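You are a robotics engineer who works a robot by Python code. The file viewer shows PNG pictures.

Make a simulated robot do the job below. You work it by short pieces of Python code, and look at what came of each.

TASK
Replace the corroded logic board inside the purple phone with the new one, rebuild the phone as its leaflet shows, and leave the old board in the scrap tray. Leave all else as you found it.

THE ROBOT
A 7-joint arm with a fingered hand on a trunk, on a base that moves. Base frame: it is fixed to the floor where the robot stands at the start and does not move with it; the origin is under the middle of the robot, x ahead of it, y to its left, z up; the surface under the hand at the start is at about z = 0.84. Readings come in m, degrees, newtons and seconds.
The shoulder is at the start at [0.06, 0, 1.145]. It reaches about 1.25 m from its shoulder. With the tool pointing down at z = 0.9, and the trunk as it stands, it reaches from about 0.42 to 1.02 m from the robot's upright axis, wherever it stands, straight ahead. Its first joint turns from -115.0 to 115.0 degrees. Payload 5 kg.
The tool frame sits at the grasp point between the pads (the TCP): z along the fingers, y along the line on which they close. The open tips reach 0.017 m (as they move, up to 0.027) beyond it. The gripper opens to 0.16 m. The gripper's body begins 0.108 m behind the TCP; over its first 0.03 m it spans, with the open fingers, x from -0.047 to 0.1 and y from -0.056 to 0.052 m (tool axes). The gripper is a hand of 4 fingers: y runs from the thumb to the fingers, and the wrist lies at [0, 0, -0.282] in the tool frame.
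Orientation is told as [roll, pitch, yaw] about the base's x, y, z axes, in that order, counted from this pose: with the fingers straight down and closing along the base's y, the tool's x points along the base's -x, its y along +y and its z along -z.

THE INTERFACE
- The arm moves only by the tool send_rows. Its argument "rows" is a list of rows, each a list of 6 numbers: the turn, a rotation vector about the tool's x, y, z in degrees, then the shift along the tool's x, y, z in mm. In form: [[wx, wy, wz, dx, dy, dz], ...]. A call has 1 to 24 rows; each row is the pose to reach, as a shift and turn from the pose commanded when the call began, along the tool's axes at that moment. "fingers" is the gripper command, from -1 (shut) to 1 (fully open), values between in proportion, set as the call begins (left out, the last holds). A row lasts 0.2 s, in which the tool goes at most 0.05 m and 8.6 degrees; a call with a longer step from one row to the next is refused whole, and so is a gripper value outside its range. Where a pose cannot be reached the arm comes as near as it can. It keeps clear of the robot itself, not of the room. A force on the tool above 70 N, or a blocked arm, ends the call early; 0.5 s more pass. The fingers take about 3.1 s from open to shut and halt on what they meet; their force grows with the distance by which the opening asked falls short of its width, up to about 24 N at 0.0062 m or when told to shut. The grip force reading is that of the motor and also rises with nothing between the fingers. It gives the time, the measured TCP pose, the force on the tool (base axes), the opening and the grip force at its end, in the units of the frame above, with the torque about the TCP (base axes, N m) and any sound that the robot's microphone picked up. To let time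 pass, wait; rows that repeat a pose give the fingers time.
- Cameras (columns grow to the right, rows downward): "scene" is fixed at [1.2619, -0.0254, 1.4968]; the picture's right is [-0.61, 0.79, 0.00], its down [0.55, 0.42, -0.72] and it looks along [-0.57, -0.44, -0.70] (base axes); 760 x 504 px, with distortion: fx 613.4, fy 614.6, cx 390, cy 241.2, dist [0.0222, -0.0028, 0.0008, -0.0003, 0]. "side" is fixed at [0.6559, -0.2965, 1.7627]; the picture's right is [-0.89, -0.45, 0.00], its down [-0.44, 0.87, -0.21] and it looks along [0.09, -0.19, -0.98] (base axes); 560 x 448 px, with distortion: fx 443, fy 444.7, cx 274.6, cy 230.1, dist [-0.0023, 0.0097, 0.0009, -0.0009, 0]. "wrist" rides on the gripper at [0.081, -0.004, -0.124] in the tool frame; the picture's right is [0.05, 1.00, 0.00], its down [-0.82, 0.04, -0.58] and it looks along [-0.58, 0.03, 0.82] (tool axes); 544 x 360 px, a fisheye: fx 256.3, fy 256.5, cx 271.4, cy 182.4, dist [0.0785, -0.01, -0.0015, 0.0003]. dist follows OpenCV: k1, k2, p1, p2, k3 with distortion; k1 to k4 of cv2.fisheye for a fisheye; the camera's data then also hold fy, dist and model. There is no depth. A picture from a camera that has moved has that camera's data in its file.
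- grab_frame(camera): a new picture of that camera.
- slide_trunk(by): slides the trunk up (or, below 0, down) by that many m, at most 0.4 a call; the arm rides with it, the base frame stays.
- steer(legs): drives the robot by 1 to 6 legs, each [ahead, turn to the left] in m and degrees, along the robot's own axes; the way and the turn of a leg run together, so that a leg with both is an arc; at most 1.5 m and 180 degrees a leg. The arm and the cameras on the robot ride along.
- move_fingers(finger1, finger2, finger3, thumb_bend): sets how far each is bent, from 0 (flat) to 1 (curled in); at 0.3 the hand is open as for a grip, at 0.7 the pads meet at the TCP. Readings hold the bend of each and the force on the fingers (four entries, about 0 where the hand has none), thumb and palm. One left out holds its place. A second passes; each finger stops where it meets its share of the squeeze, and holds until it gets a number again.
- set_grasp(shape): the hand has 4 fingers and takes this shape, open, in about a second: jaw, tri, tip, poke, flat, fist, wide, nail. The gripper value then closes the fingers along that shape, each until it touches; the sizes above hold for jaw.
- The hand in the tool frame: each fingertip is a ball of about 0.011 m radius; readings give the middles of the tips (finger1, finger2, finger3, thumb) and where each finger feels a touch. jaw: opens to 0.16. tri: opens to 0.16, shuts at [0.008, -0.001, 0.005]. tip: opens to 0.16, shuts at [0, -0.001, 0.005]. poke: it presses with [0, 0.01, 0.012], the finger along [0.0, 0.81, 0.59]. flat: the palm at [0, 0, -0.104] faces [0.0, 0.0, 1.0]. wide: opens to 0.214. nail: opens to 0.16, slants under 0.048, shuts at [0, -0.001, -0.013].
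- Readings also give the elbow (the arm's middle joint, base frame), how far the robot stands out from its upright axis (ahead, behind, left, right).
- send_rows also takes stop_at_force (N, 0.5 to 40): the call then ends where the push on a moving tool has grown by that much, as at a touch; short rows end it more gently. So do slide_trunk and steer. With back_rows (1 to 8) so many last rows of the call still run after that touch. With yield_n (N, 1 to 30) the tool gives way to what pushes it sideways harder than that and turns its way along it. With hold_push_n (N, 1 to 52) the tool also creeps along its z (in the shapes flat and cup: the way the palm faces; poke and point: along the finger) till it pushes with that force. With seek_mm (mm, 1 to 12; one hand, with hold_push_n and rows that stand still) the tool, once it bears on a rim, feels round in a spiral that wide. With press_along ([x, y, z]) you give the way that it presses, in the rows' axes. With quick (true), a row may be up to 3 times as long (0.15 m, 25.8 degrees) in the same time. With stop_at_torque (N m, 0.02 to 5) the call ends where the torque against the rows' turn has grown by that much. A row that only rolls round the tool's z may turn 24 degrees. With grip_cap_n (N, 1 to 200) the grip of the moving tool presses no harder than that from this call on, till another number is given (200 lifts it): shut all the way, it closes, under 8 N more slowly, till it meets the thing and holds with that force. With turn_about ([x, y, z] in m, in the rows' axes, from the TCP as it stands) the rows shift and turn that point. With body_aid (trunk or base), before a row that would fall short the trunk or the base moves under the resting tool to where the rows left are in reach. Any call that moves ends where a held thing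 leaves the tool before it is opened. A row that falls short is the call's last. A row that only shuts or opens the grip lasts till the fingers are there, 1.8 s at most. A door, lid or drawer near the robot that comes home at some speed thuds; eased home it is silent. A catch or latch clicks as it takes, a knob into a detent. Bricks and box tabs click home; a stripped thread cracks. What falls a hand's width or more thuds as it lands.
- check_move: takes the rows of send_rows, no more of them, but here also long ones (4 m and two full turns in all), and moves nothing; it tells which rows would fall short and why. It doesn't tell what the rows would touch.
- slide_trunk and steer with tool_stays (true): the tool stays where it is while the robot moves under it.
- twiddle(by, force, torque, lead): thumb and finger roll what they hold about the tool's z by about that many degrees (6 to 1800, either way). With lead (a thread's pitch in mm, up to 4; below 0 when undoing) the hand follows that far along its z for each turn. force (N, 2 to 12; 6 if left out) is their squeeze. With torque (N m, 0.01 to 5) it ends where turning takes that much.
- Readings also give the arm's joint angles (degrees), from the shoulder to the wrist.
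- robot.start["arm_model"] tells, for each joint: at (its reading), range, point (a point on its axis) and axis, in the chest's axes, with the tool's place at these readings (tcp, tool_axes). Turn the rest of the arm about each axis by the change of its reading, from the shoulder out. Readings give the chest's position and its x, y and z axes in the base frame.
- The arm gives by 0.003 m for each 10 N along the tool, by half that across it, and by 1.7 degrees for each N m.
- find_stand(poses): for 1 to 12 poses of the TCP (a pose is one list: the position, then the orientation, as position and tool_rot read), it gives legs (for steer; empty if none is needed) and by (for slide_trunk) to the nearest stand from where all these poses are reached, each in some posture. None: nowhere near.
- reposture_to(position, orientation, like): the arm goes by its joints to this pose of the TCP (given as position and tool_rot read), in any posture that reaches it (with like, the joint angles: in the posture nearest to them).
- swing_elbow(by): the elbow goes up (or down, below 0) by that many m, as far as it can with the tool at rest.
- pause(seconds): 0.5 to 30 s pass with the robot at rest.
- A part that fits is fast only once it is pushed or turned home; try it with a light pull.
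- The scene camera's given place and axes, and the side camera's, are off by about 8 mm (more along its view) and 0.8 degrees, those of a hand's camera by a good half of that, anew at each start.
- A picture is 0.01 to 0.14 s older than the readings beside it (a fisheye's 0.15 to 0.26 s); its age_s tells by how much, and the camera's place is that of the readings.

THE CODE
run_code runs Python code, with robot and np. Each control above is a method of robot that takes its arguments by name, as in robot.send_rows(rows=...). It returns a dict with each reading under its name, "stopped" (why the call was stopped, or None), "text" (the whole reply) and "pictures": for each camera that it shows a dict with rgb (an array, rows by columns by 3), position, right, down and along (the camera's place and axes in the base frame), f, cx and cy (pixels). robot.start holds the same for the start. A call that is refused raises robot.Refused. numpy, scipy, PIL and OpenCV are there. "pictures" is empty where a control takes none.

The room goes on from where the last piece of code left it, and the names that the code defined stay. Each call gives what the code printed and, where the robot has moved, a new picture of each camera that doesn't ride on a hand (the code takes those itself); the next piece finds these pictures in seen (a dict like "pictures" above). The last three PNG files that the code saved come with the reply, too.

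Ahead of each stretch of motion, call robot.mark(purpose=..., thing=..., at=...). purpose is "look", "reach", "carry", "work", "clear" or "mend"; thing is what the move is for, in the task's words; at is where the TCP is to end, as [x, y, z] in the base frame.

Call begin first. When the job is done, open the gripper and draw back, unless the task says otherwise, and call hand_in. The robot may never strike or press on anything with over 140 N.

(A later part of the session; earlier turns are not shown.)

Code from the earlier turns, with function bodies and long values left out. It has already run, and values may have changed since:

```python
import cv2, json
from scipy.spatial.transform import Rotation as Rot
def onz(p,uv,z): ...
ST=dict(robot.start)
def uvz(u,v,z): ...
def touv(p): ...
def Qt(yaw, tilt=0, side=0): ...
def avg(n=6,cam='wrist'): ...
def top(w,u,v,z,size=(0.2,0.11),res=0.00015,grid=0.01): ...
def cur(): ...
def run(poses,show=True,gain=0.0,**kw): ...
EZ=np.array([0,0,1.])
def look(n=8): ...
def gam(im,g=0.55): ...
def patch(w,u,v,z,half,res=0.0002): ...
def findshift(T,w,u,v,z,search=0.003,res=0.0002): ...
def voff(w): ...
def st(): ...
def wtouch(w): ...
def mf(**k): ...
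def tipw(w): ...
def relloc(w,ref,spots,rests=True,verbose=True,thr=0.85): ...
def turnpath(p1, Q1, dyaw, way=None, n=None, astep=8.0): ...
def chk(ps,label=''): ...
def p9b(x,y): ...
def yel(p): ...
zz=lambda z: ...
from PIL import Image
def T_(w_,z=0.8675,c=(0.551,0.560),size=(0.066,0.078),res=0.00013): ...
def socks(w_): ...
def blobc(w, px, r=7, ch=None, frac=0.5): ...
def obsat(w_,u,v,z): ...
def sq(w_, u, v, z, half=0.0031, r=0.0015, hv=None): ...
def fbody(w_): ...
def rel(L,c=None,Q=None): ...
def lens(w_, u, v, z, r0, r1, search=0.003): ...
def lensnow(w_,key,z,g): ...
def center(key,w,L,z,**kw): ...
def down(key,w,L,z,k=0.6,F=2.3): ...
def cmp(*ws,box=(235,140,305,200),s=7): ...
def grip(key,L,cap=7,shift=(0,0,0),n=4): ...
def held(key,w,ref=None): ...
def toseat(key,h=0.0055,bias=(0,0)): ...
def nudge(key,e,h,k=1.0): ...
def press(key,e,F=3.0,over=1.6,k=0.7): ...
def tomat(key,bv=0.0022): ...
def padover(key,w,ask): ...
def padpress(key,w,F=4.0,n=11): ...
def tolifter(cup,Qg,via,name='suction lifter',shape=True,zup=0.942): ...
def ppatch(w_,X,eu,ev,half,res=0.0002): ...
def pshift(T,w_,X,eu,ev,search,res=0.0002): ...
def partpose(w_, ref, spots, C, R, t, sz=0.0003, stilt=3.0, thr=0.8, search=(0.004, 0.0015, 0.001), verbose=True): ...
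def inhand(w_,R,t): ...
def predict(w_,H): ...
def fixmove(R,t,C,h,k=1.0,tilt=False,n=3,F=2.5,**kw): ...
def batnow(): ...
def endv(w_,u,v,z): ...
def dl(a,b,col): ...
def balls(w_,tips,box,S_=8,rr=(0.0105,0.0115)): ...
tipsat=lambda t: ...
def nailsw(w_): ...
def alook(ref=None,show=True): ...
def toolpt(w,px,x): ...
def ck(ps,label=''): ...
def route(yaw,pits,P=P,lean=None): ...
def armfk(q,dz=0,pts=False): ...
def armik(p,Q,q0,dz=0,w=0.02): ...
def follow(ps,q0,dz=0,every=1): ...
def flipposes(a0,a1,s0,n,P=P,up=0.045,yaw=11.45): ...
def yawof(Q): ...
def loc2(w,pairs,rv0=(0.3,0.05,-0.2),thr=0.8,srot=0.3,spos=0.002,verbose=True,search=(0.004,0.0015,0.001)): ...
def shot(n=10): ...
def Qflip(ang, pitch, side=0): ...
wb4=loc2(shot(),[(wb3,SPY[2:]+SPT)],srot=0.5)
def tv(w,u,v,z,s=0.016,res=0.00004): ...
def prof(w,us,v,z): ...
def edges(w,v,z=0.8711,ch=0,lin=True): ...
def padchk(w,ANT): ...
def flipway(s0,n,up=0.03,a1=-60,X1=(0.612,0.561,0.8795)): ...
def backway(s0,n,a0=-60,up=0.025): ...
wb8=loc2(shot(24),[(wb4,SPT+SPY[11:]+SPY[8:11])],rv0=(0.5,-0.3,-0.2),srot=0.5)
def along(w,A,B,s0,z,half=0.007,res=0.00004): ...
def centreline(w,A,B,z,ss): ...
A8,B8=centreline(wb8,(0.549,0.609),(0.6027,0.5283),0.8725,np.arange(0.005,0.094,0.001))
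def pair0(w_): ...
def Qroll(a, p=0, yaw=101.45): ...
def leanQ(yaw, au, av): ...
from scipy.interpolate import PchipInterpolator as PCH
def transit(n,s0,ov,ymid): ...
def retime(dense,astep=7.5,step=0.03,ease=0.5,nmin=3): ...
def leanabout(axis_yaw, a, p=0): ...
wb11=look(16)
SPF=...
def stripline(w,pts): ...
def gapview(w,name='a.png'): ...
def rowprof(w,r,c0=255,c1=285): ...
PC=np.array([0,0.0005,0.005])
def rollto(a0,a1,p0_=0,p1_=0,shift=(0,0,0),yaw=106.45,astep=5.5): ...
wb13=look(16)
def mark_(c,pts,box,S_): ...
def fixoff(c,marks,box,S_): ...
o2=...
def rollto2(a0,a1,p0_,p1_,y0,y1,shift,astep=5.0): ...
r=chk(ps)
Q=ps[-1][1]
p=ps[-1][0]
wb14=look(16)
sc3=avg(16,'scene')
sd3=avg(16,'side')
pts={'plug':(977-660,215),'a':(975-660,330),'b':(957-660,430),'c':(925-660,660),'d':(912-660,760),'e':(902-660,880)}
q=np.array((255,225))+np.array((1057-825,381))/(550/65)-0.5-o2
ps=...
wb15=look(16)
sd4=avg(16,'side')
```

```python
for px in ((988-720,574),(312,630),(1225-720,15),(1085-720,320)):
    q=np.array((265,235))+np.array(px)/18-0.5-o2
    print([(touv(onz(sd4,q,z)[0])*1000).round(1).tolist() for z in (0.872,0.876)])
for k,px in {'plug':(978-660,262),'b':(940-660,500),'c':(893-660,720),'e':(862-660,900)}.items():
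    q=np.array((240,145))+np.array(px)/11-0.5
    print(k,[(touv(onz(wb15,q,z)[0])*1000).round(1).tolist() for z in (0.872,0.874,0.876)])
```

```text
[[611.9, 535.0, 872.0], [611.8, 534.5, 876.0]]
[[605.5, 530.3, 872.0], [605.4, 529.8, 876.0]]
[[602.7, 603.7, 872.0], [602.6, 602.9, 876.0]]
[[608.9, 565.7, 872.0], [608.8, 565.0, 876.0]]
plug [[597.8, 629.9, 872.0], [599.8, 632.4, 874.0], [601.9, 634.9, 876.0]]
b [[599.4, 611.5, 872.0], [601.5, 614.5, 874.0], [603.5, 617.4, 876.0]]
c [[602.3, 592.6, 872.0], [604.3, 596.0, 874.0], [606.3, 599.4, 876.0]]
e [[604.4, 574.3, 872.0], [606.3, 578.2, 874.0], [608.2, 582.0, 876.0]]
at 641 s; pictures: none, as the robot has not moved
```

```python
ps=rel([(0,1.2,0),(0,3,0.2),(0,4.5,0.4),(0,4.5,0.4)])
robot.mark(purpose='mend',thing='antenna',at=list(ps[-1][0]))
run(ps,stop_at_force=4)
mf(finger2=0.665,thumb_bend=0.665)
wb16=look(24); tipw(wb16); sd5=avg(16,'side')
Image.fromarray(np.hstack([gapview(wb15),gapview(wb16)])).save('a.png')
Image.fromarray(np.hstack([mark_(s_,[],(265,235,305,280),18) for s_ in (sd4,sd5)])).save('b.png')
```

```text
t 642.0 cup [605.3 634.6 879.2] rot [44.4, -7.2, 95.5] Fuv [-0.2  0.8 -0.5] T [-0.02, -0.01, -0.02] w 0.0239 stop None
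   meas-cmd [-0.1  0.4  1.3]
t 642.9 cup [605.4 634.7 879.1] rot [44.4, -7.2, 95.5] Fuv [ 0.  -0.2  0.2] T [0.0, 0.03, 0.0] w 0.0291 stop None
   >> mean force: [0.32, 0.09, -0.16]
   tips [-0.0001, 0.0186, 0.0073] [0.0002, -0.0209, 0.0029] touch None ff [0.0, 0.1, 0.0, 0.1, 0.0, 0.0] 0.1 bend [0.7, 0.66, 0.95, 0.66] idle [0.0304, 0.0106, 0.0074]
  loc n=8+0 rms 0.92 cmd [605.3 634.1 877.9] vis-cmd [-0.64  1.76  1.28] [ 0.02  0.03 -0.06]
    ball centres: finger [586.3 634.9 886.9] thumb [617.7 635.4 862.6]
at 643 s; pictures: scene, side, a.png, b.png
```

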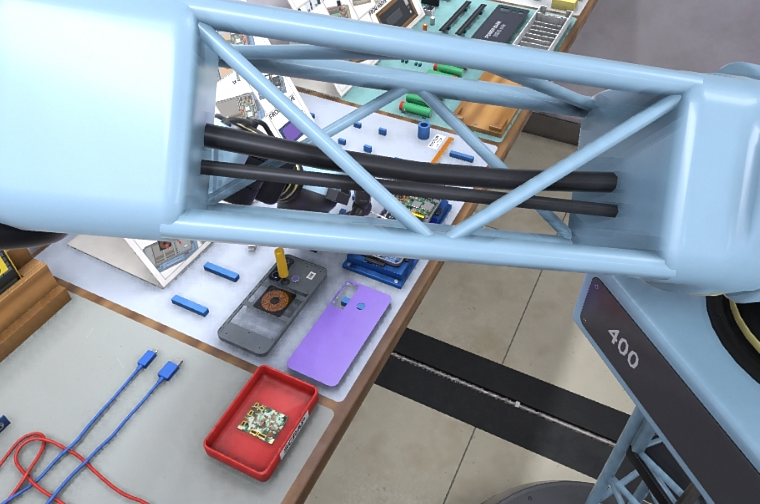

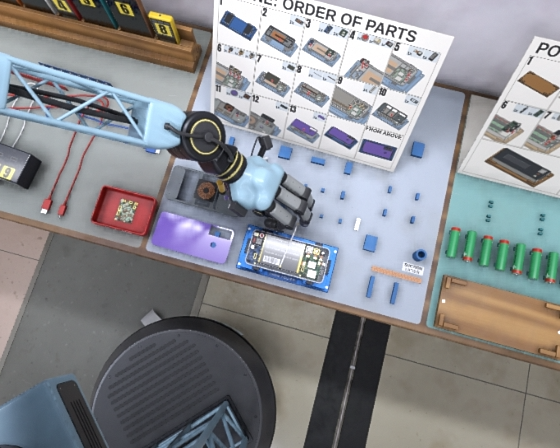

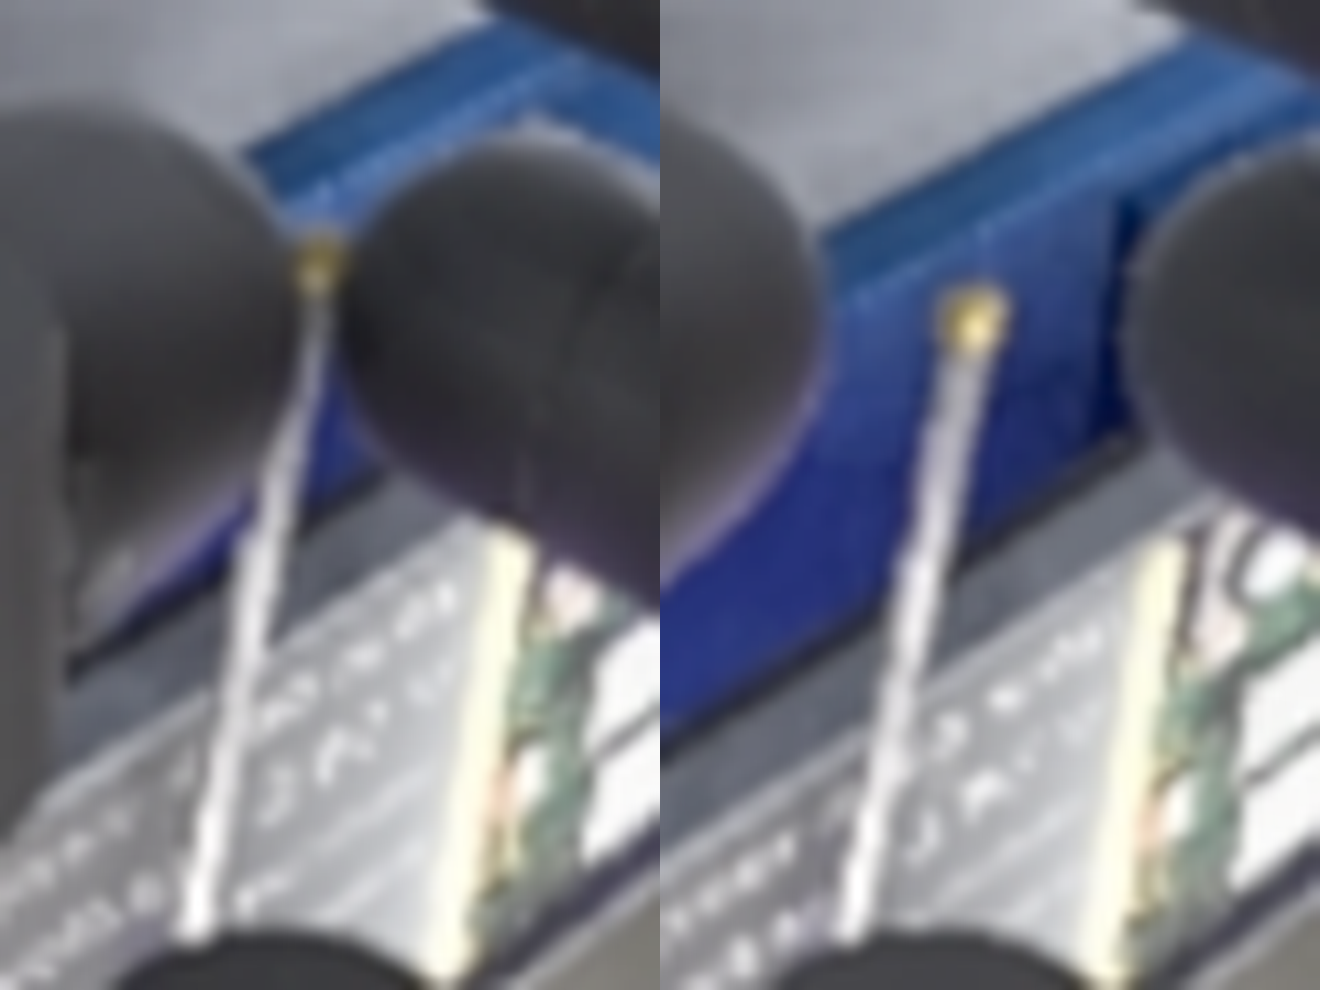

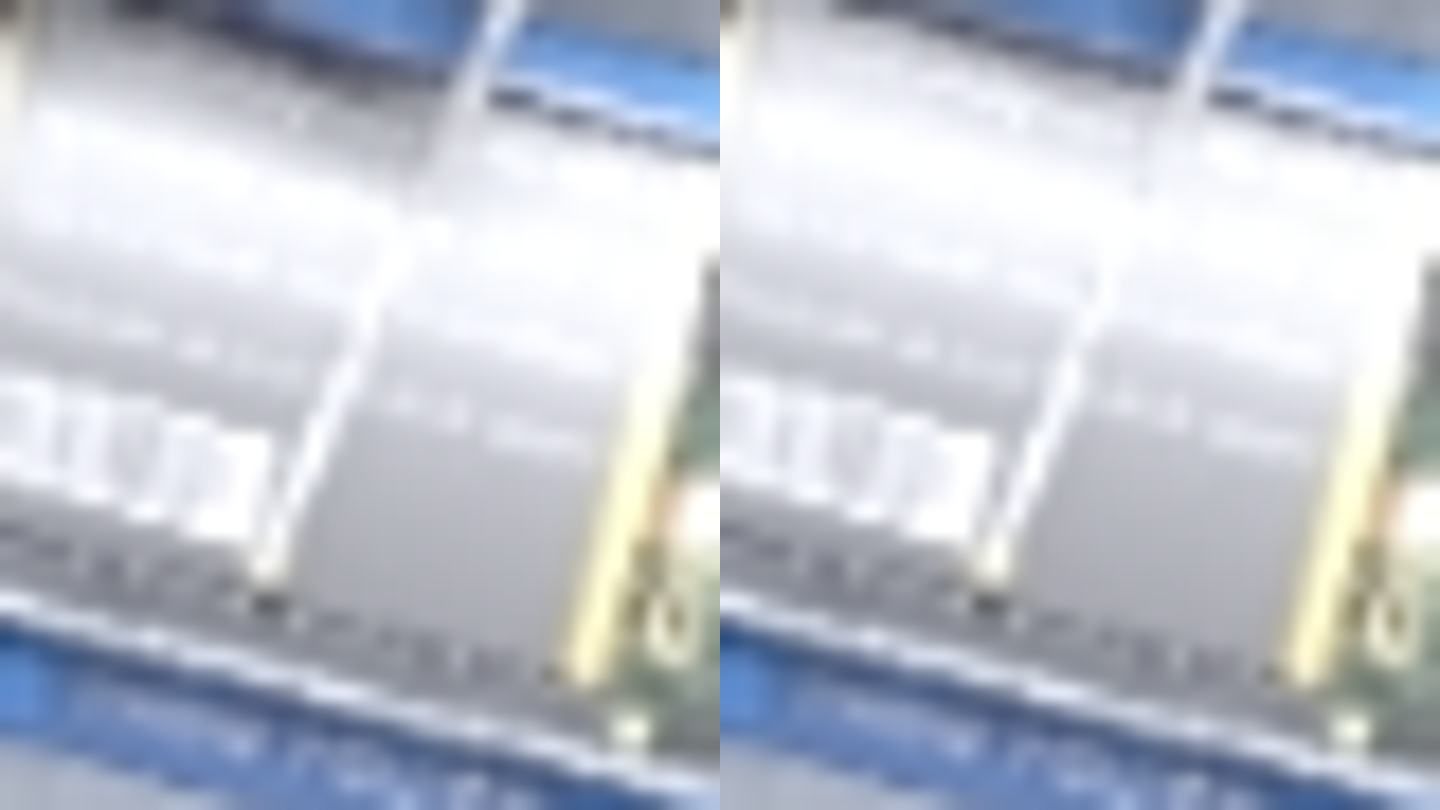

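```python
q=np.array((240,145))+np.array((973-660,320))/11-0.5; Xp=touv(onz(wb16,q,0.8735)[0]); print(Xp*1000)
A16,B16=centreline(wb16,Xp[:2],(0.6075,0.575),0.8735,np.arange(0.004,0.033,0.0005))
A11b,B11b=centreline(wb11,(0.5990,0.6225),(0.5935,0.575),0.8735,np.arange(0.008,0.045,0.0005))
ims=[along(wb16,A16,B16,0.002,0.8735),along(wb11,A11b,B11b,0.002,0.8735),along(wb8,A8,B8,0.002,0.8725)]
Image.fromarray(gam(np.hstack(ims),0.8)).resize((1575,525)).save('a.png')
im=[np.array(Image.fromarray(gam(w_['rgb'],0.7)).crop(b).resize((720,900),Image.BICUBIC)) for w_,b in ((wb11,(258,155,282,185)),(wb16,(256,163,280,193)))]
Image.fromarray(np.hstack(im)).save('b.png')
```

```text
[598.9685 631.5086 873.5   ]
   line [598.82 631.49] [606.35 574.83] n 58 width 3.35 sd 0.16
   line [599.36 622.46] [593.4  575.01] n 64 width 2.92 sd 0.09
tan across 1.20 along -1.19
tan across 0.78 along -0.75
tan across 0.68 along 0.75
at 643 s; pictures: a.png, b.png
```

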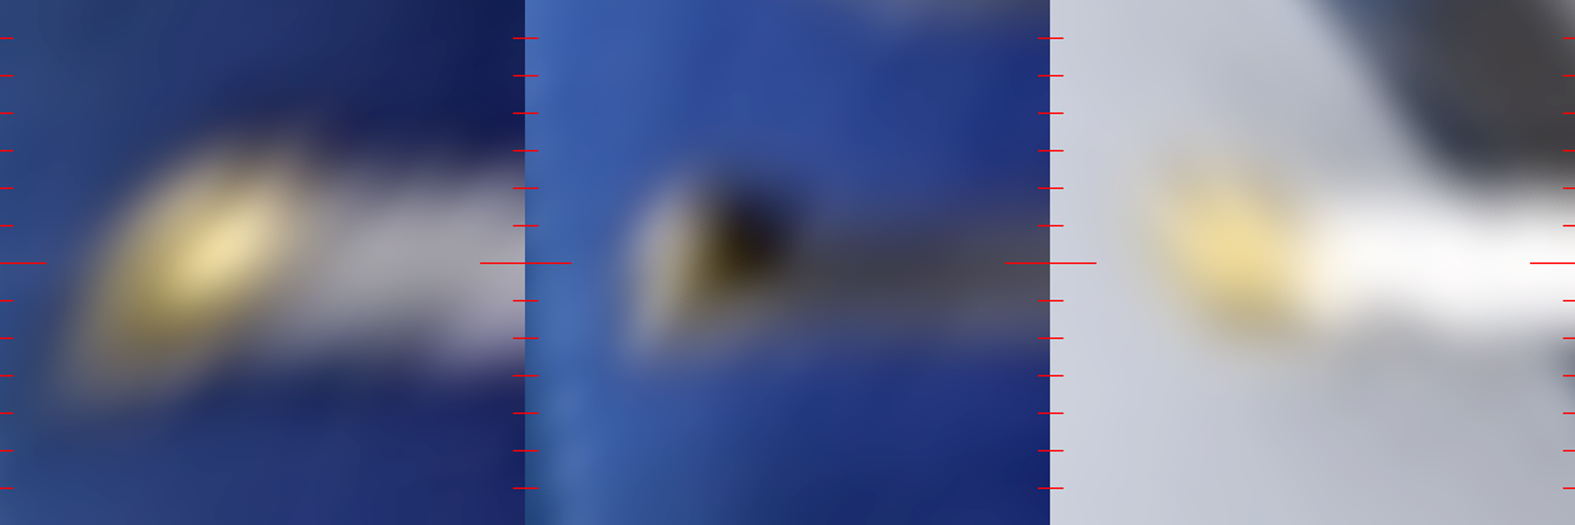

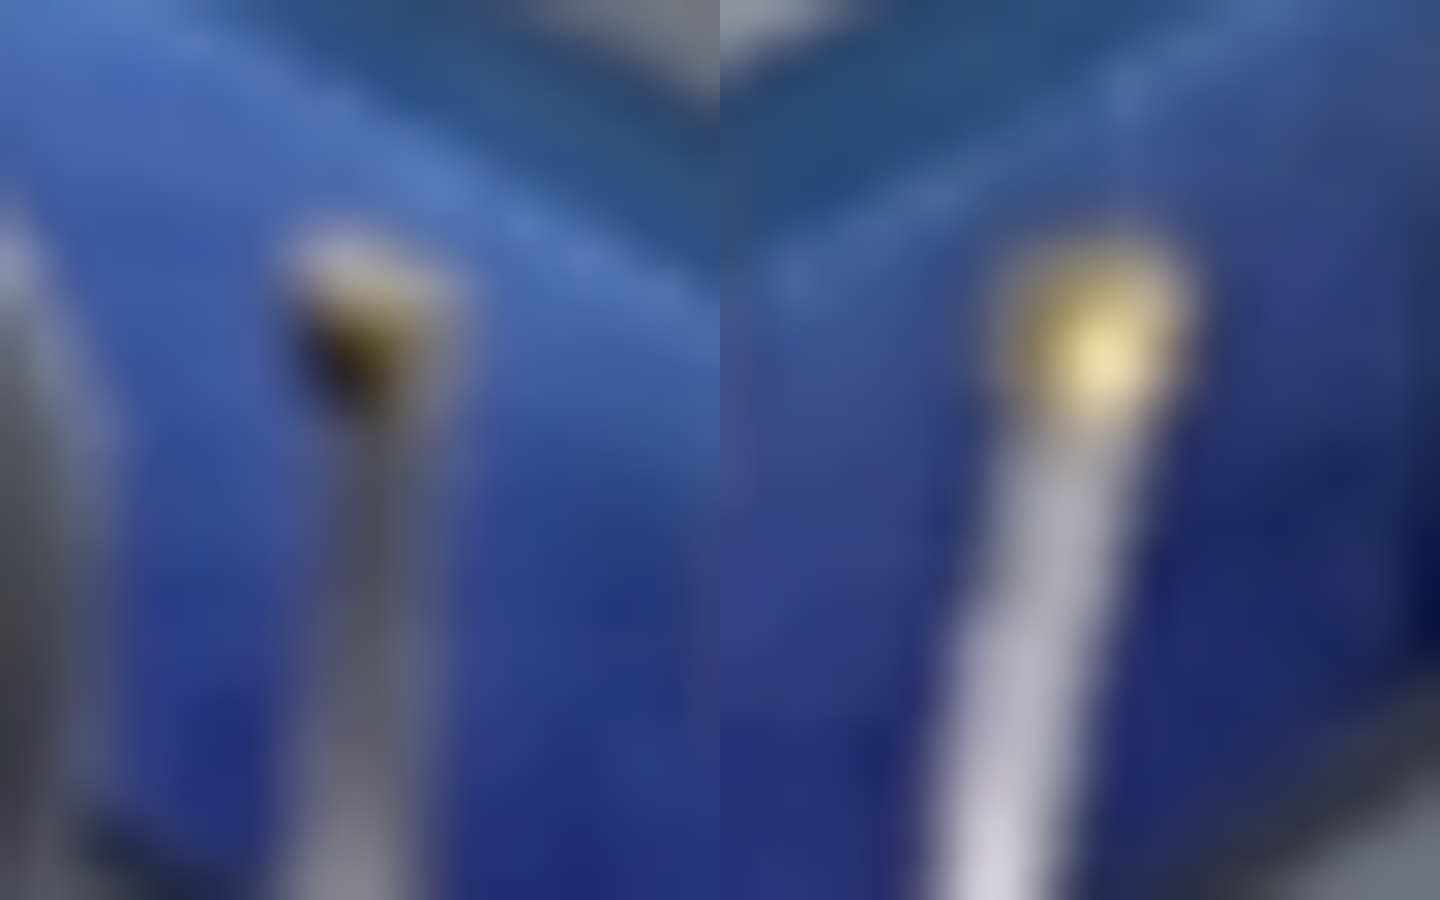

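```python
p0,Q0=cur(); X0=touv(p0); b=touv(p0-Q0[:,2]*0.022)
K=[0,0.3,1]; X=PCH(K,np.array([X0,b,[0.612,0.615,0.922]])); A=PCH(K,[44,38,0]); Pp=PCH(K,[10,9,0]); Y=PCH(K,[102.5,102.5,135])
dense=[(uvz(*X(f)),leanabout(float(Y(f)),float(A(f)),float(Pp(f)))) for f in np.linspace(0,1,81)[1:]]
ps=retime(dense,astep=8.0,step=0.02,ease=0.3)
YA=191.45+7.7
# antenna centre (605.4,584.0) at tool x=-5.3, y=20
QA=Qt(YA); CA=np.array([0.6054,0.5840]); pA=uvz(CA[0],CA[1],0.899)-QA@np.array([-0.0053,0.020,0]); print(touv(pA),touv(QA[:,0]),touv(QA[:,1]))
r=ck(ps+[(uvz(0.612,0.59,0.915),Qt(165)),(pA,QA),(pA-EZ*0.008,QA),(pA+EZ*0.01,Qt(150)),(uvz(0.636,0.535,0.889),Qt(101.45))]); assert 'every row' in r['text']
robot.mark(purpose='reach',thing='antenna',at=list(pA-EZ*0.008))
run(ps)
mf(finger1=0.0,finger2=0.395,finger3=0.0,thumb_bend=0.615)
ps=turnpath(pA,QA,YA-135,way=[uvz(0.611,0.585,0.918)],astep=6.5); ps+=[ps[-1]]*2
run(ps); st(); print(ST['fingertips'],ST['joint angles'])
wb17=look(16); tipw(wb17)
Image.fromarray(gam(wb17['rgb'],0.7)).resize((1360,900),Image.LANCZOS).save('full.png')
Image.fromarray(gam(top(wb17,0.605,0.58,0.873,size=(0.12,0.13),res=0.000125),0.8)).save('a.png')
```

```text
[0.608  0.5635 0.899 ] [ 0.991 -0.134  0.   ] [0.134 0.991 0.   ]
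 | every row is in reach
t 645.6 cup [611.2 616.1 924. ] rot [0.1, 0.3, 134.8] Fuv [-1.   1.2  0.3] T [-0.01, -0.01, -0.02] w 0.0292 stop None
   meas-cmd [-0.8  1.1  2. ]
t 646.9 cup [611.5 615.9 923.8] rot [0.0, 0.3, 134.8] Fuv [-0.2  0.8  0. ] T [0.0, 0.01, -0.02] w 0.0776 stop None
   >> mean force: [-0.06, 0.1, -0.12]
   tips [0.0001, 0.0615, 0.0094] [-0.0001, -0.0312, 0.0036] touch None ff [0.0, 0.1, 0.0, 0.0, 0.0, 0.1] 0.2 bend [0.46, 0.44, 0.77, 0.61] idle [0.0299, 0.0561, 0.0116]
t 650.2 cup [607.9 564.6 900. ] rot [0.1, 0.2, -160.7] Fuv [ 0.2 -0.5  0.4] T [0.0, -0.01, 0.01] w 0.1466 stop None
   >> mean force: [-0.34, 0.04, -0.4]
   meas-cmd [-0.1  1.1  1. ]
   tips [-0.0003, 0.0717, 0.0059] [-0.0001, -0.0312, 0.0036] touch None ff [0.0, 0.0, 0.0, 0.1, 0.0, 0.1] 0.1 bend [0.0, 0.39, 0.22, 0.61] idle [0.0298, 0.1259, -0.0168]
[[0.0298, 0.1259, -0.0168], [-0.0003, 0.0717, 0.0059], [-0.0295, 0.1011, -0.0033], [-0.0001, -0.0312, 0.0036]] [77.4, 40.6, 2.6, 125.1, -6.2, 14.3, -31.3]
  loc n=13+0 rms 1.29 cmd [608.  563.5 899. ] vis-cmd [0.24 1.09 0.99] [-0.16 -0.23  0.14]
    ball centres: finger [617.7 635.7 894.4] thumb [603.9 533.7 896.3]
at 650 s; pictures: scene, side, full.png, a.png
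```

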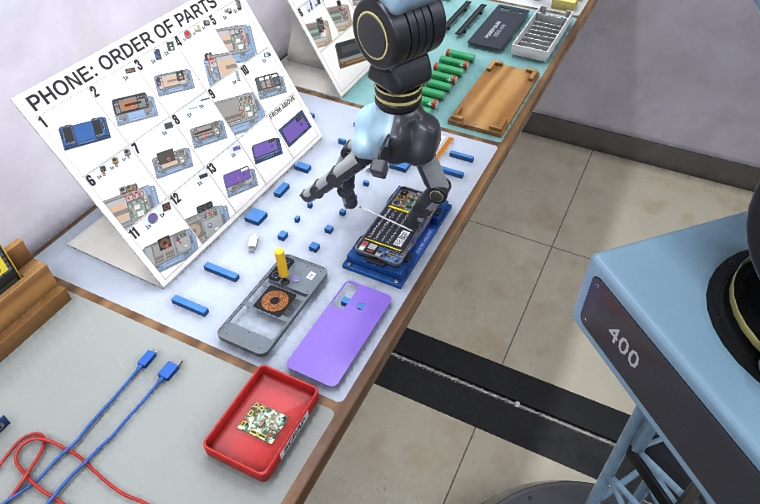

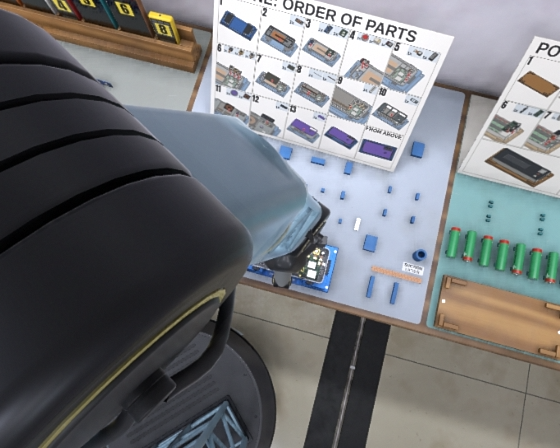

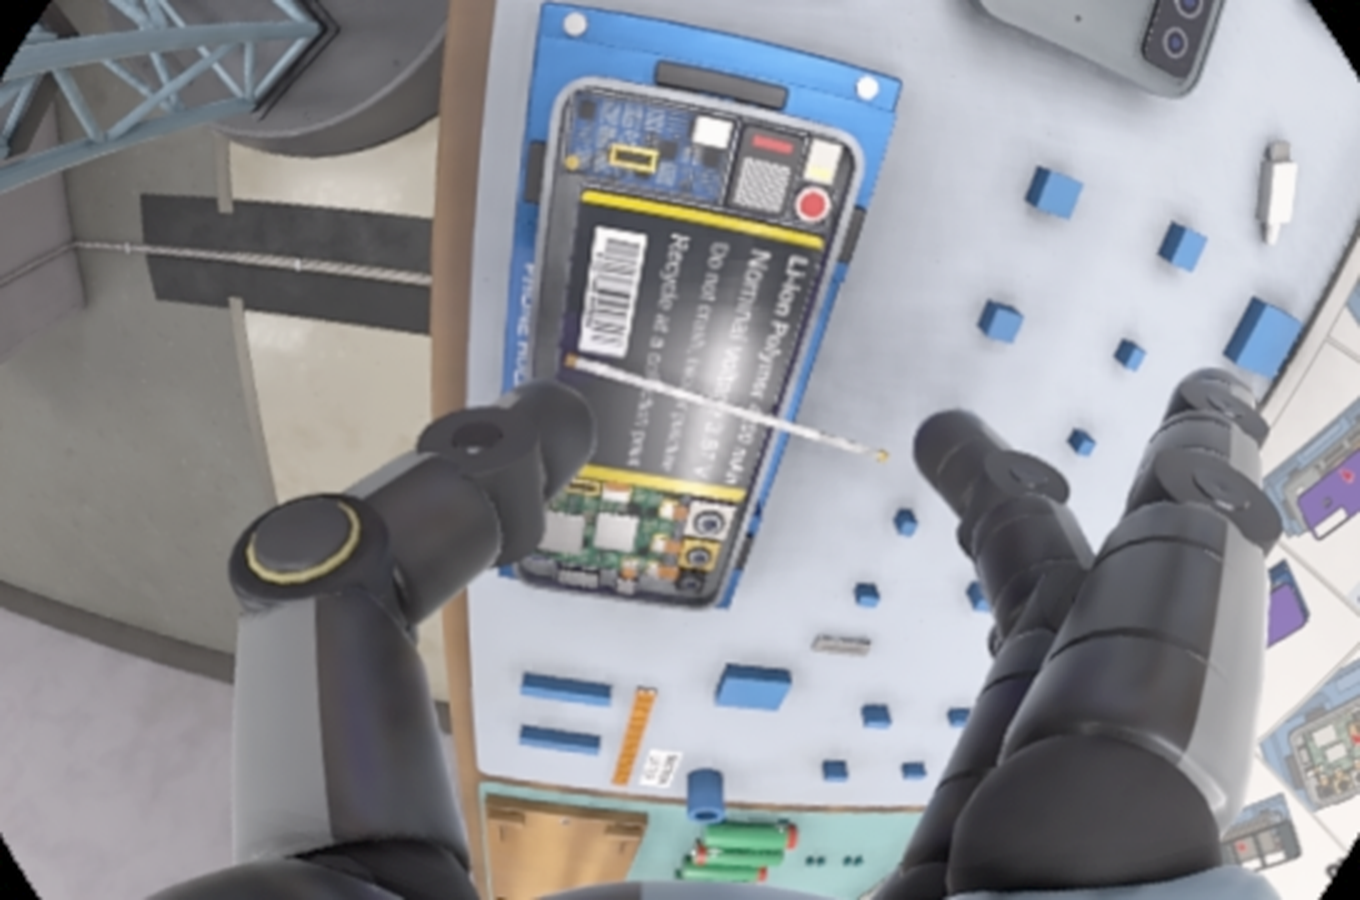

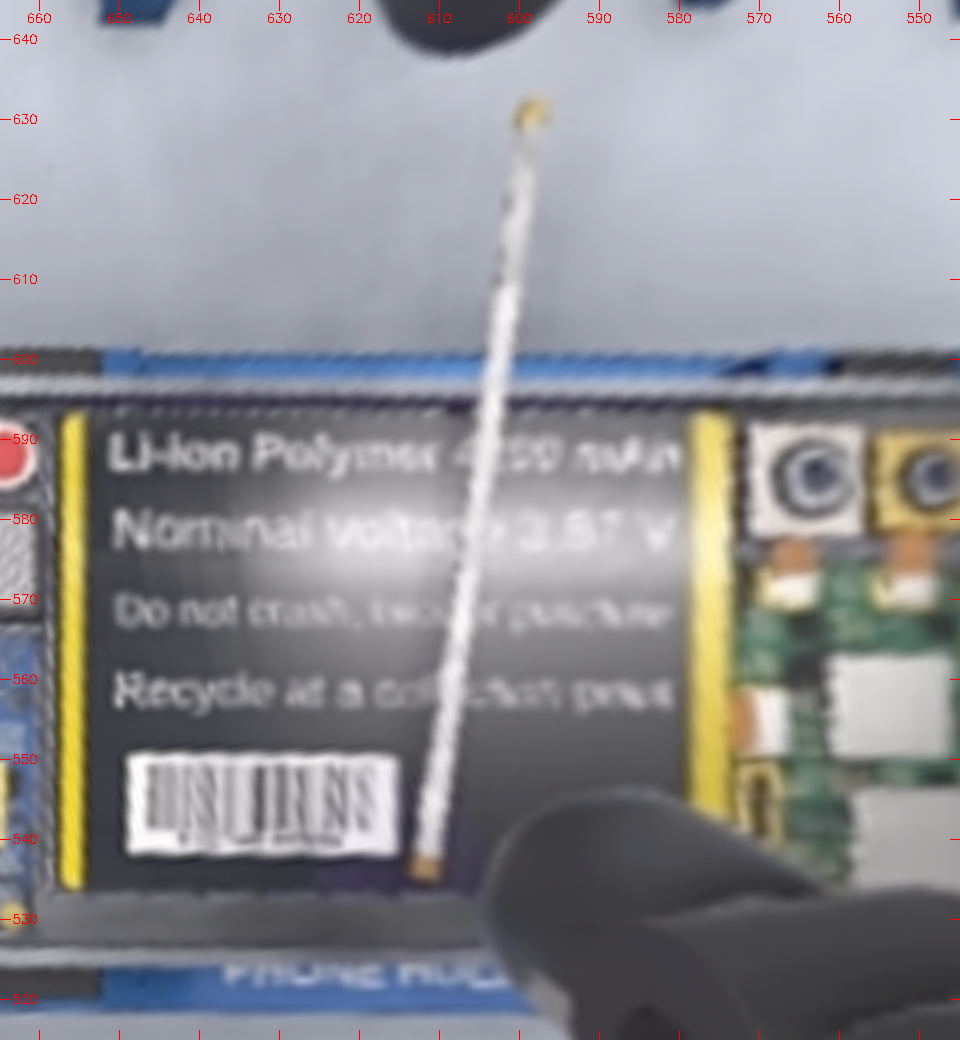

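```python
AN=(np.array([0.6116,0.5364,0.87205]),np.array([0.5988,0.6304,0.8726]))
YA=191.45-7.75; QA=Qt(YA)@Rot.from_euler('x',-0.3,degrees=True).as_matrix(); print(touv(QA[:,1]))
CA=(AN[0]+AN[1])/2; pT=uvz(*CA)-QA@np.array([-0.0053,0.020,0.0189]); print(touv(pT))
off=uvz(*voff(wb17))
ps=retime([(cur()[0]+(pT+EZ*0.0035-off-cur()[0])*f,Rot.from_rotvec(f*Rot.from_matrix(QA@cur()[1].T).as_rotvec()).as_matrix()@cur()[1]) for f in np.linspace(0,1,21)[1:]],astep=5); ps+=[ps[-1]]*2
robot.mark(purpose='reach',thing='antenna',at=list(pT))
run(ps); st(); print(ST['fingertips'])
SPQ=[(0.590,0.5885,0.8711,0.005),(0.618,0.5885,0.8711,0.005),(0.632,0.5885,0.8711,0.006),(0.644,0.5885,0.8711,0.005),(0.620,0.5585,0.8711,0.005),(0.642,0.5585,0.8711,0.006),(0.642,0.5685,0.8711,0.006),(0.6475,0.549,0.8711,0.004),(0.6475,0.539,0.8711,0.004),(0.632,0.5445,0.8711,0.007),(0.574,0.593,0.8711,0.004),(0.6643,0.5888,0.8701,0.004),(0.677,0.588,0.87,0.004),(0.676,0.561,0.87,0.005),(0.6635,0.5445,0.8685,0.006),(0.563,0.5855,0.8715,0.006),(0.548,0.5855,0.8715,0.006),(0.549,0.5572,0.8695,0.008),(0.695,0.5227,0.8505,0.004),(0.695,0.5984,0.8505,0.004)]
def intool(w,pts): pv,Qv=w['vis']; return [(Qv.T@(uvz(*a)-pv)*1000).round(2) for a in pts]
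wb18=look(12); relloc(wb18,wb17,SPQ); print(intool(wb18,AN))
Image.fromarray(gam(top(wb18,0.605,0.58,0.873,size=(0.12,0.13),res=0.000125),0.8)).save('a.png')
```

```text
[-0.1348  0.9909  0.0052]
[0.6132 0.5642 0.8911]
t 652.1 cup [613.1 562.8 893.5] rot [0.7, -0.1, -176.2] Fuv [ 0.1 -0.2 -0.1] T [-0.01, -0.03, 0.0] w 0.147 stop None
   >> mean force: [-0.21, 0.18, 0.05]
   meas-cmd [ 0.2 -0.3 -0.1]
   tips [-0.0003, 0.0717, 0.0059] [-0.0001, -0.0312, 0.0036] touch None ff [0.0, 0.0, 0.1, 0.1, 0.0, 0.0] 0.1 bend [0.0, 0.39, 0.0, 0.61] idle [0.0303, 0.1273, -0.0156]
[[0.0303, 0.1273, -0.0156], [-0.0003, 0.0717, 0.0059], [-0.0301, 0.1252, -0.0156], [-0.0001, -0.0312, 0.0036]]
  loc n=11+0 rms 1.15 cmd [612.9 563.1 893.6] vis-cmd [0.77 0.16 0.23] [-0.56  0.05  0.13]
  rel n=9+18 rms 0.98 tcp [613.7  563.38 893.65] vis-cmd [0.78 0.28 0.02] [-0.61  0.12  0.13]
[array([ -5.6, -26.8,  21.2]), array([-5.82, 68.06, 22.13])]
at 652 s; pictures: scene, side, a.png
```

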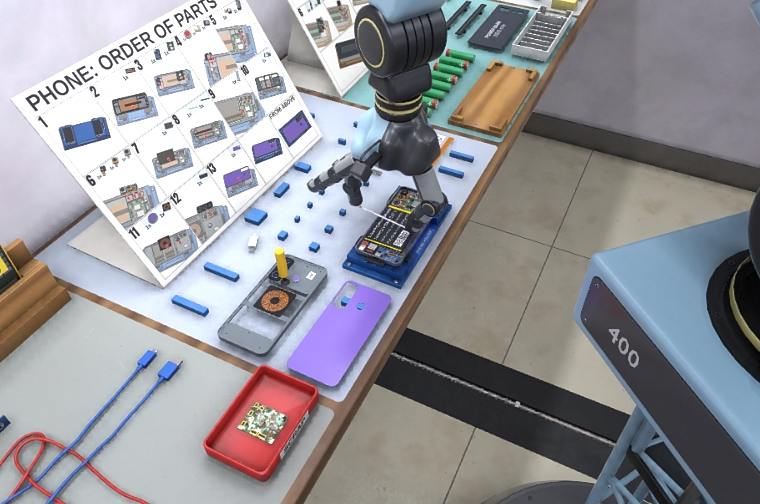

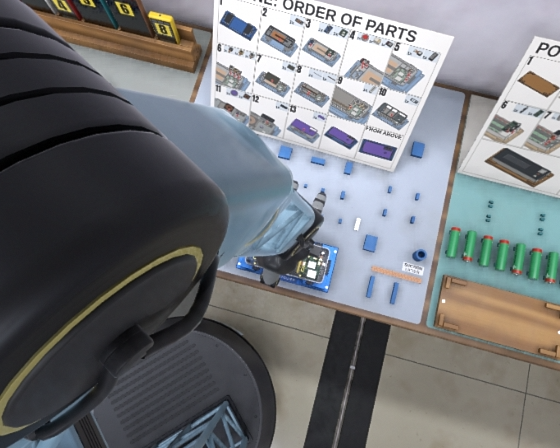

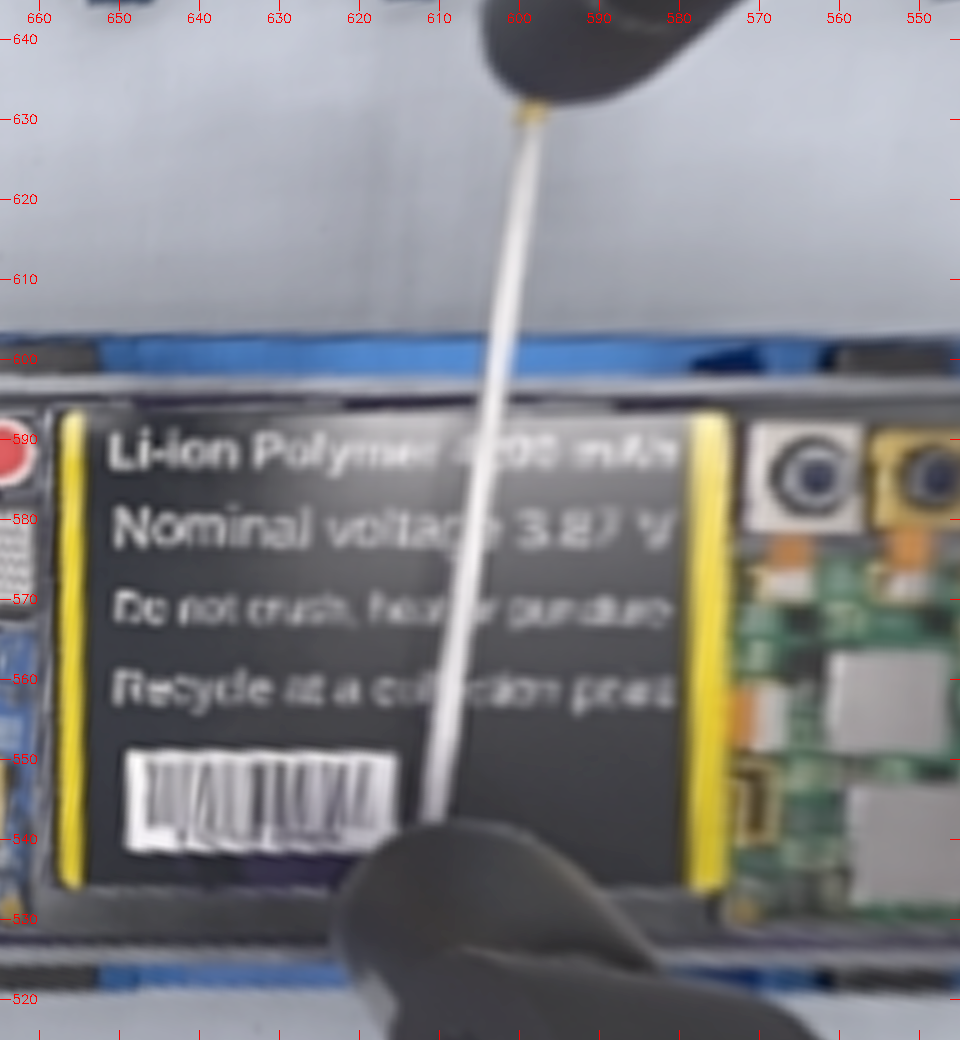

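```python
AN=(np.array([0.6116,0.5364,0.87205]),np.array([0.5987,0.6305,0.87235]))
def nailgo(w,AN,zt=0.0189,xt=-0.0055,yc=0.0206,gain=1.0,n=2):
    a,b=[x/1000 for x in intool(w,AN)]; p,Q=cur()
    roll=np.arctan2(b[2]-a[2],b[1]-a[1]); yaw=-np.arctan2(b[0]-a[0],b[1]-a[1]); dR=Rot.from_rotvec(np.array([roll,0,yaw])*gain).as_matrix()
    c=(a+b)/2; t=np.array([xt,yc,zt]); ce=t+(c-t)*gain
    Q1=Q@dR; p1=p+Q@ce-Q1@t; print('   move',(touv(p1-p)*1000).round(2),'roll %.2f yaw %.2f'%(np.degrees(roll),np.degrees(yaw)))
    return [(p+(p1-p)*f,Q@Rot.from_rotvec(np.array([roll,0,yaw])*gain*f).as_matrix()) for f in list(np.arange(1,n+1)/n)+[1,1]]
run(nailgo(wb18,AN,gain=0.9),stop_at_force=2.5); st()
wb19=look(12); relloc(wb19,wb17,SPQ); print(intool(wb19,AN))
Image.fromarray(gam(top(wb19,0.605,0.58,0.873,size=(0.12,0.13),res=0.000125),0.8)).save('a.png')
```

```text
move [-0.21  0.29 -2.37] roll 0.72 yaw 0.18
t 653.0 cup [613.5 561.5 891. ] rot [-0.1, 0.0, -176.1] Fuv [ 0.3  0.8 -0.3] T [0.01, 0.01, 0.01] w 0.147 stop None
   >> mean force: [-0.11, -0.2, 0.48]
   meas-cmd [ 0.7 -1.9 -0.3]
   tips [-0.0003, 0.0717, 0.0059] [-0.0001, -0.0312, 0.0036] touch None ff [0.0, 0.0, 0.1, 0.0, 0.1, 0.1] 0.0 bend [0.0, 0.39, 0.0, 0.61] idle [0.0303, 0.1273, -0.0156]
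  loc n=11+0 rms 1.13 cmd [612.7 563.4 891.3] vis-cmd [ 0.67 -0.36  0.57] [-0.36 -0.2   0.34]
  rel n=9+18 rms 0.84 tcp [613.47 563.15 891.47] vis-cmd [ 0.75 -0.25  0.21] [-0.46 -0.1   0.31]
[array([ -5.41, -26.31,  19.36]), array([-5.75, 68.67, 19.26])]
at 653 s; pictures: scene, side, a.png
```

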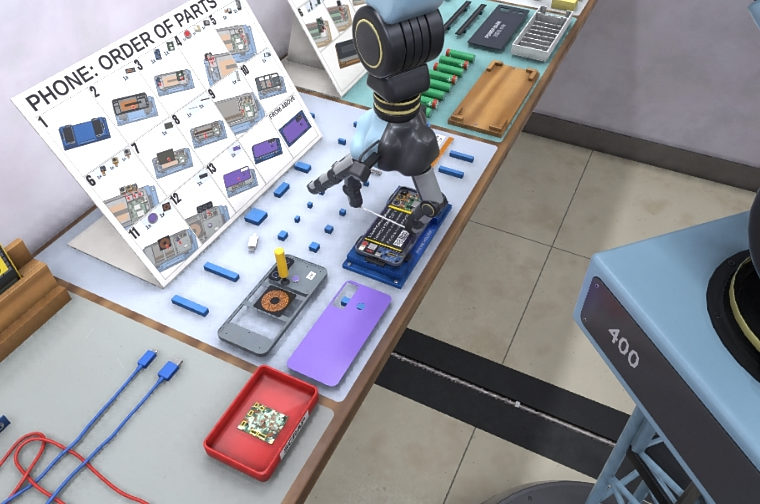

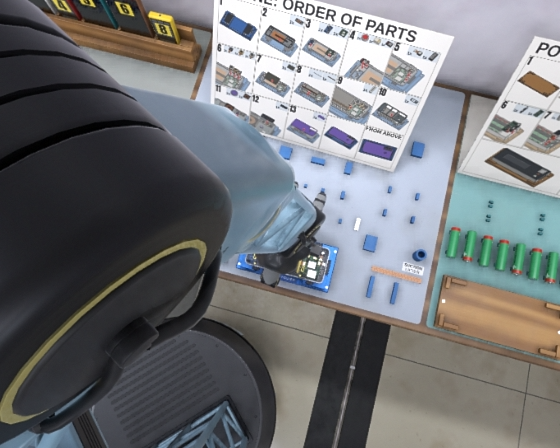

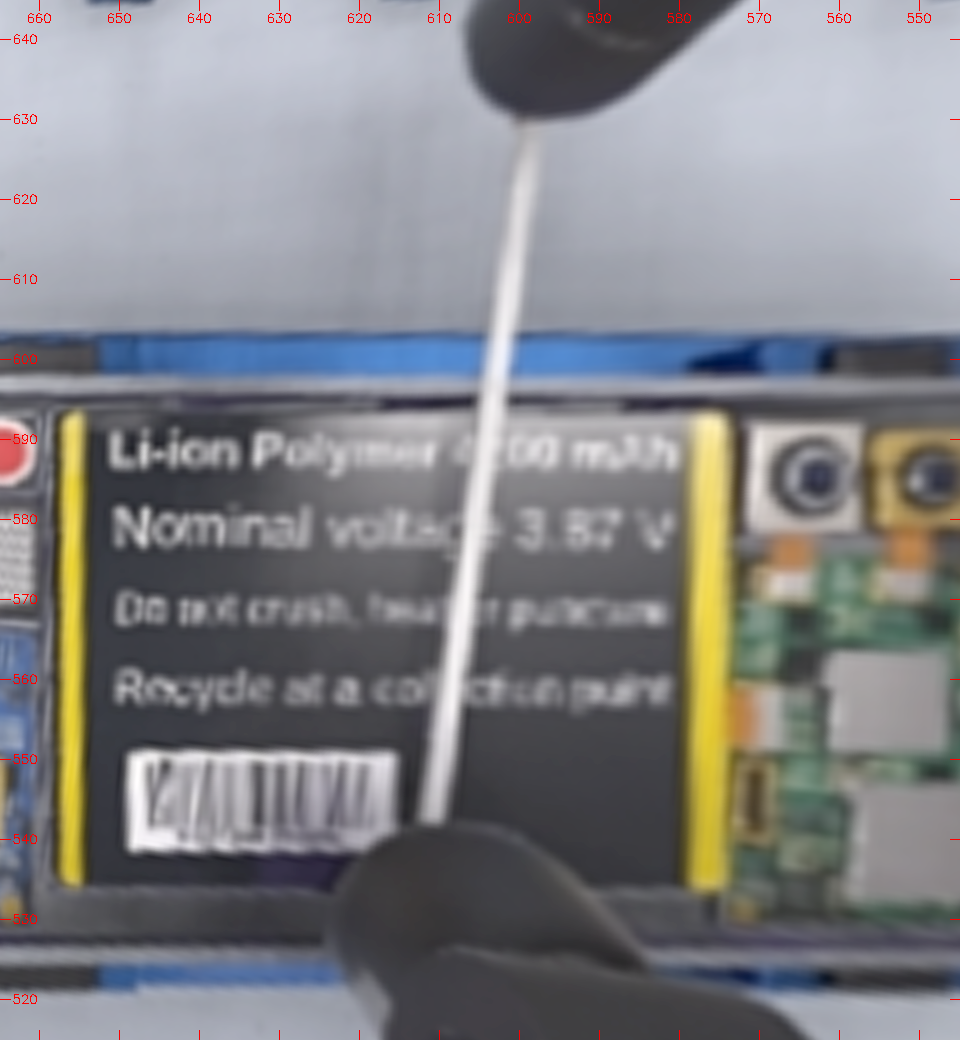

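```python
AN2=(AN[0]+[0,0,0.0001],AN[1]+[0,0,-0.0005])
run(nailgo(wb19,(AN[0]+[0,0,-0.0001],AN[1]+[0,0,-0.0007]),gain=1.0,n=1,xt=-0.0056,yc=0.021),stop_at_force=2.5); st()
wb20=look(12); relloc(wb20,wb17,SPQ); print(intool(wb20,AN))
```

```text
move [ 0.05  0.31 -0.7 ] roll 0.30 yaw 0.21
t 653.8 cup [612.5 564.1 890. ] rot [-0.5, -0.1, -176.4] Fuv [ 0.4 -0.5  0.7] T [0.01, -0.01, 0.01] w 0.147 stop None
   >> mean force: [-0.38, -0.08, 0.45]
   meas-cmd [-0.3  0.4 -0.6]
   tips [-0.0003, 0.0717, 0.0059] [-0.0001, -0.0312, 0.0036] touch None ff [0.0, 0.1, 0.1, 0.1, 0.1, 0.0] 0.0 bend [0.0, 0.39, 0.0, 0.61] idle [0.0303, 0.1273, -0.0156]
  loc n=11+0 rms 1.16 cmd [612.8 563.7 890.6] vis-cmd [0.02 1.34 0.24] [-0.27  0.05  0.21]
  rel n=9+18 rms 1.00 tcp [612.86 565.16 890.53] vis-cmd [ 0.09  1.46 -0.03] [-0.34  0.14  0.19]
[array([ -5.16, -28.21,  18.65]), array([-4.96, 66.76, 17.83])]
at 654 s; pictures: scene, side
```

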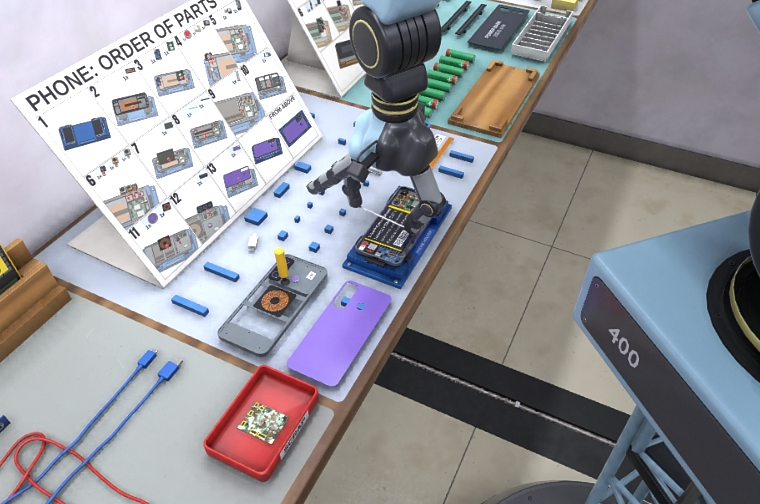

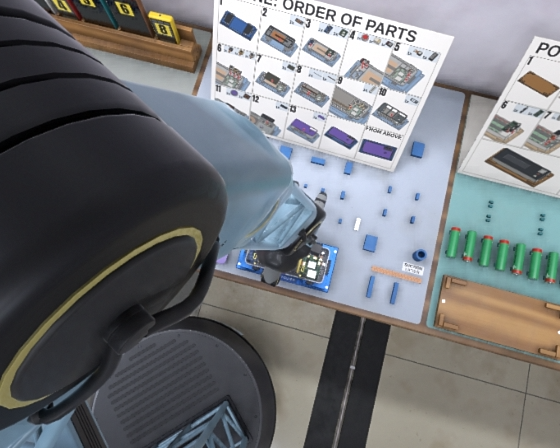

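```python
mf(finger2=0.426,thumb_bend=0.654)
wb21=look(12); relloc(wb21,wb17,SPQ); wtouch(wb21)
Image.fromarray(gam(top(wb21,0.605,0.58,0.873,size=(0.12,0.13),res=0.000125),0.8)).save('a.png')
```

```text
t 654.7 cup [612.9 564.2 889.9] rot [-0.5, -0.1, -176.3] Fuv [ 0.2 -0.4 -0.7] T [-0.03, -0.01, 0.01] w 0.1393 stop None
   >> mean force: [0.04, -0.08, 0.27]
   tips [0.0001, 0.067, 0.0062] [0.0002, -0.0231, 0.0038] touch None ff [0.0, 0.1, 0.0, 0.0, 0.0, 0.1] 0.1 bend [0.0, 0.42, 0.0, 0.65] idle [0.0303, 0.1273, -0.0156]
  loc n=10+0 rms 1.18 cmd [612.8 563.7 890.6] vis-cmd [0.2  0.85 0.21] [-0.25  0.05  0.25]
  rel n=8+18 rms 0.90 tcp [613.03 564.67 890.51] vis-cmd [ 0.26  0.97 -0.05] [-0.34  0.15  0.23]
at 655 s; pictures: scene, side, a.png
```

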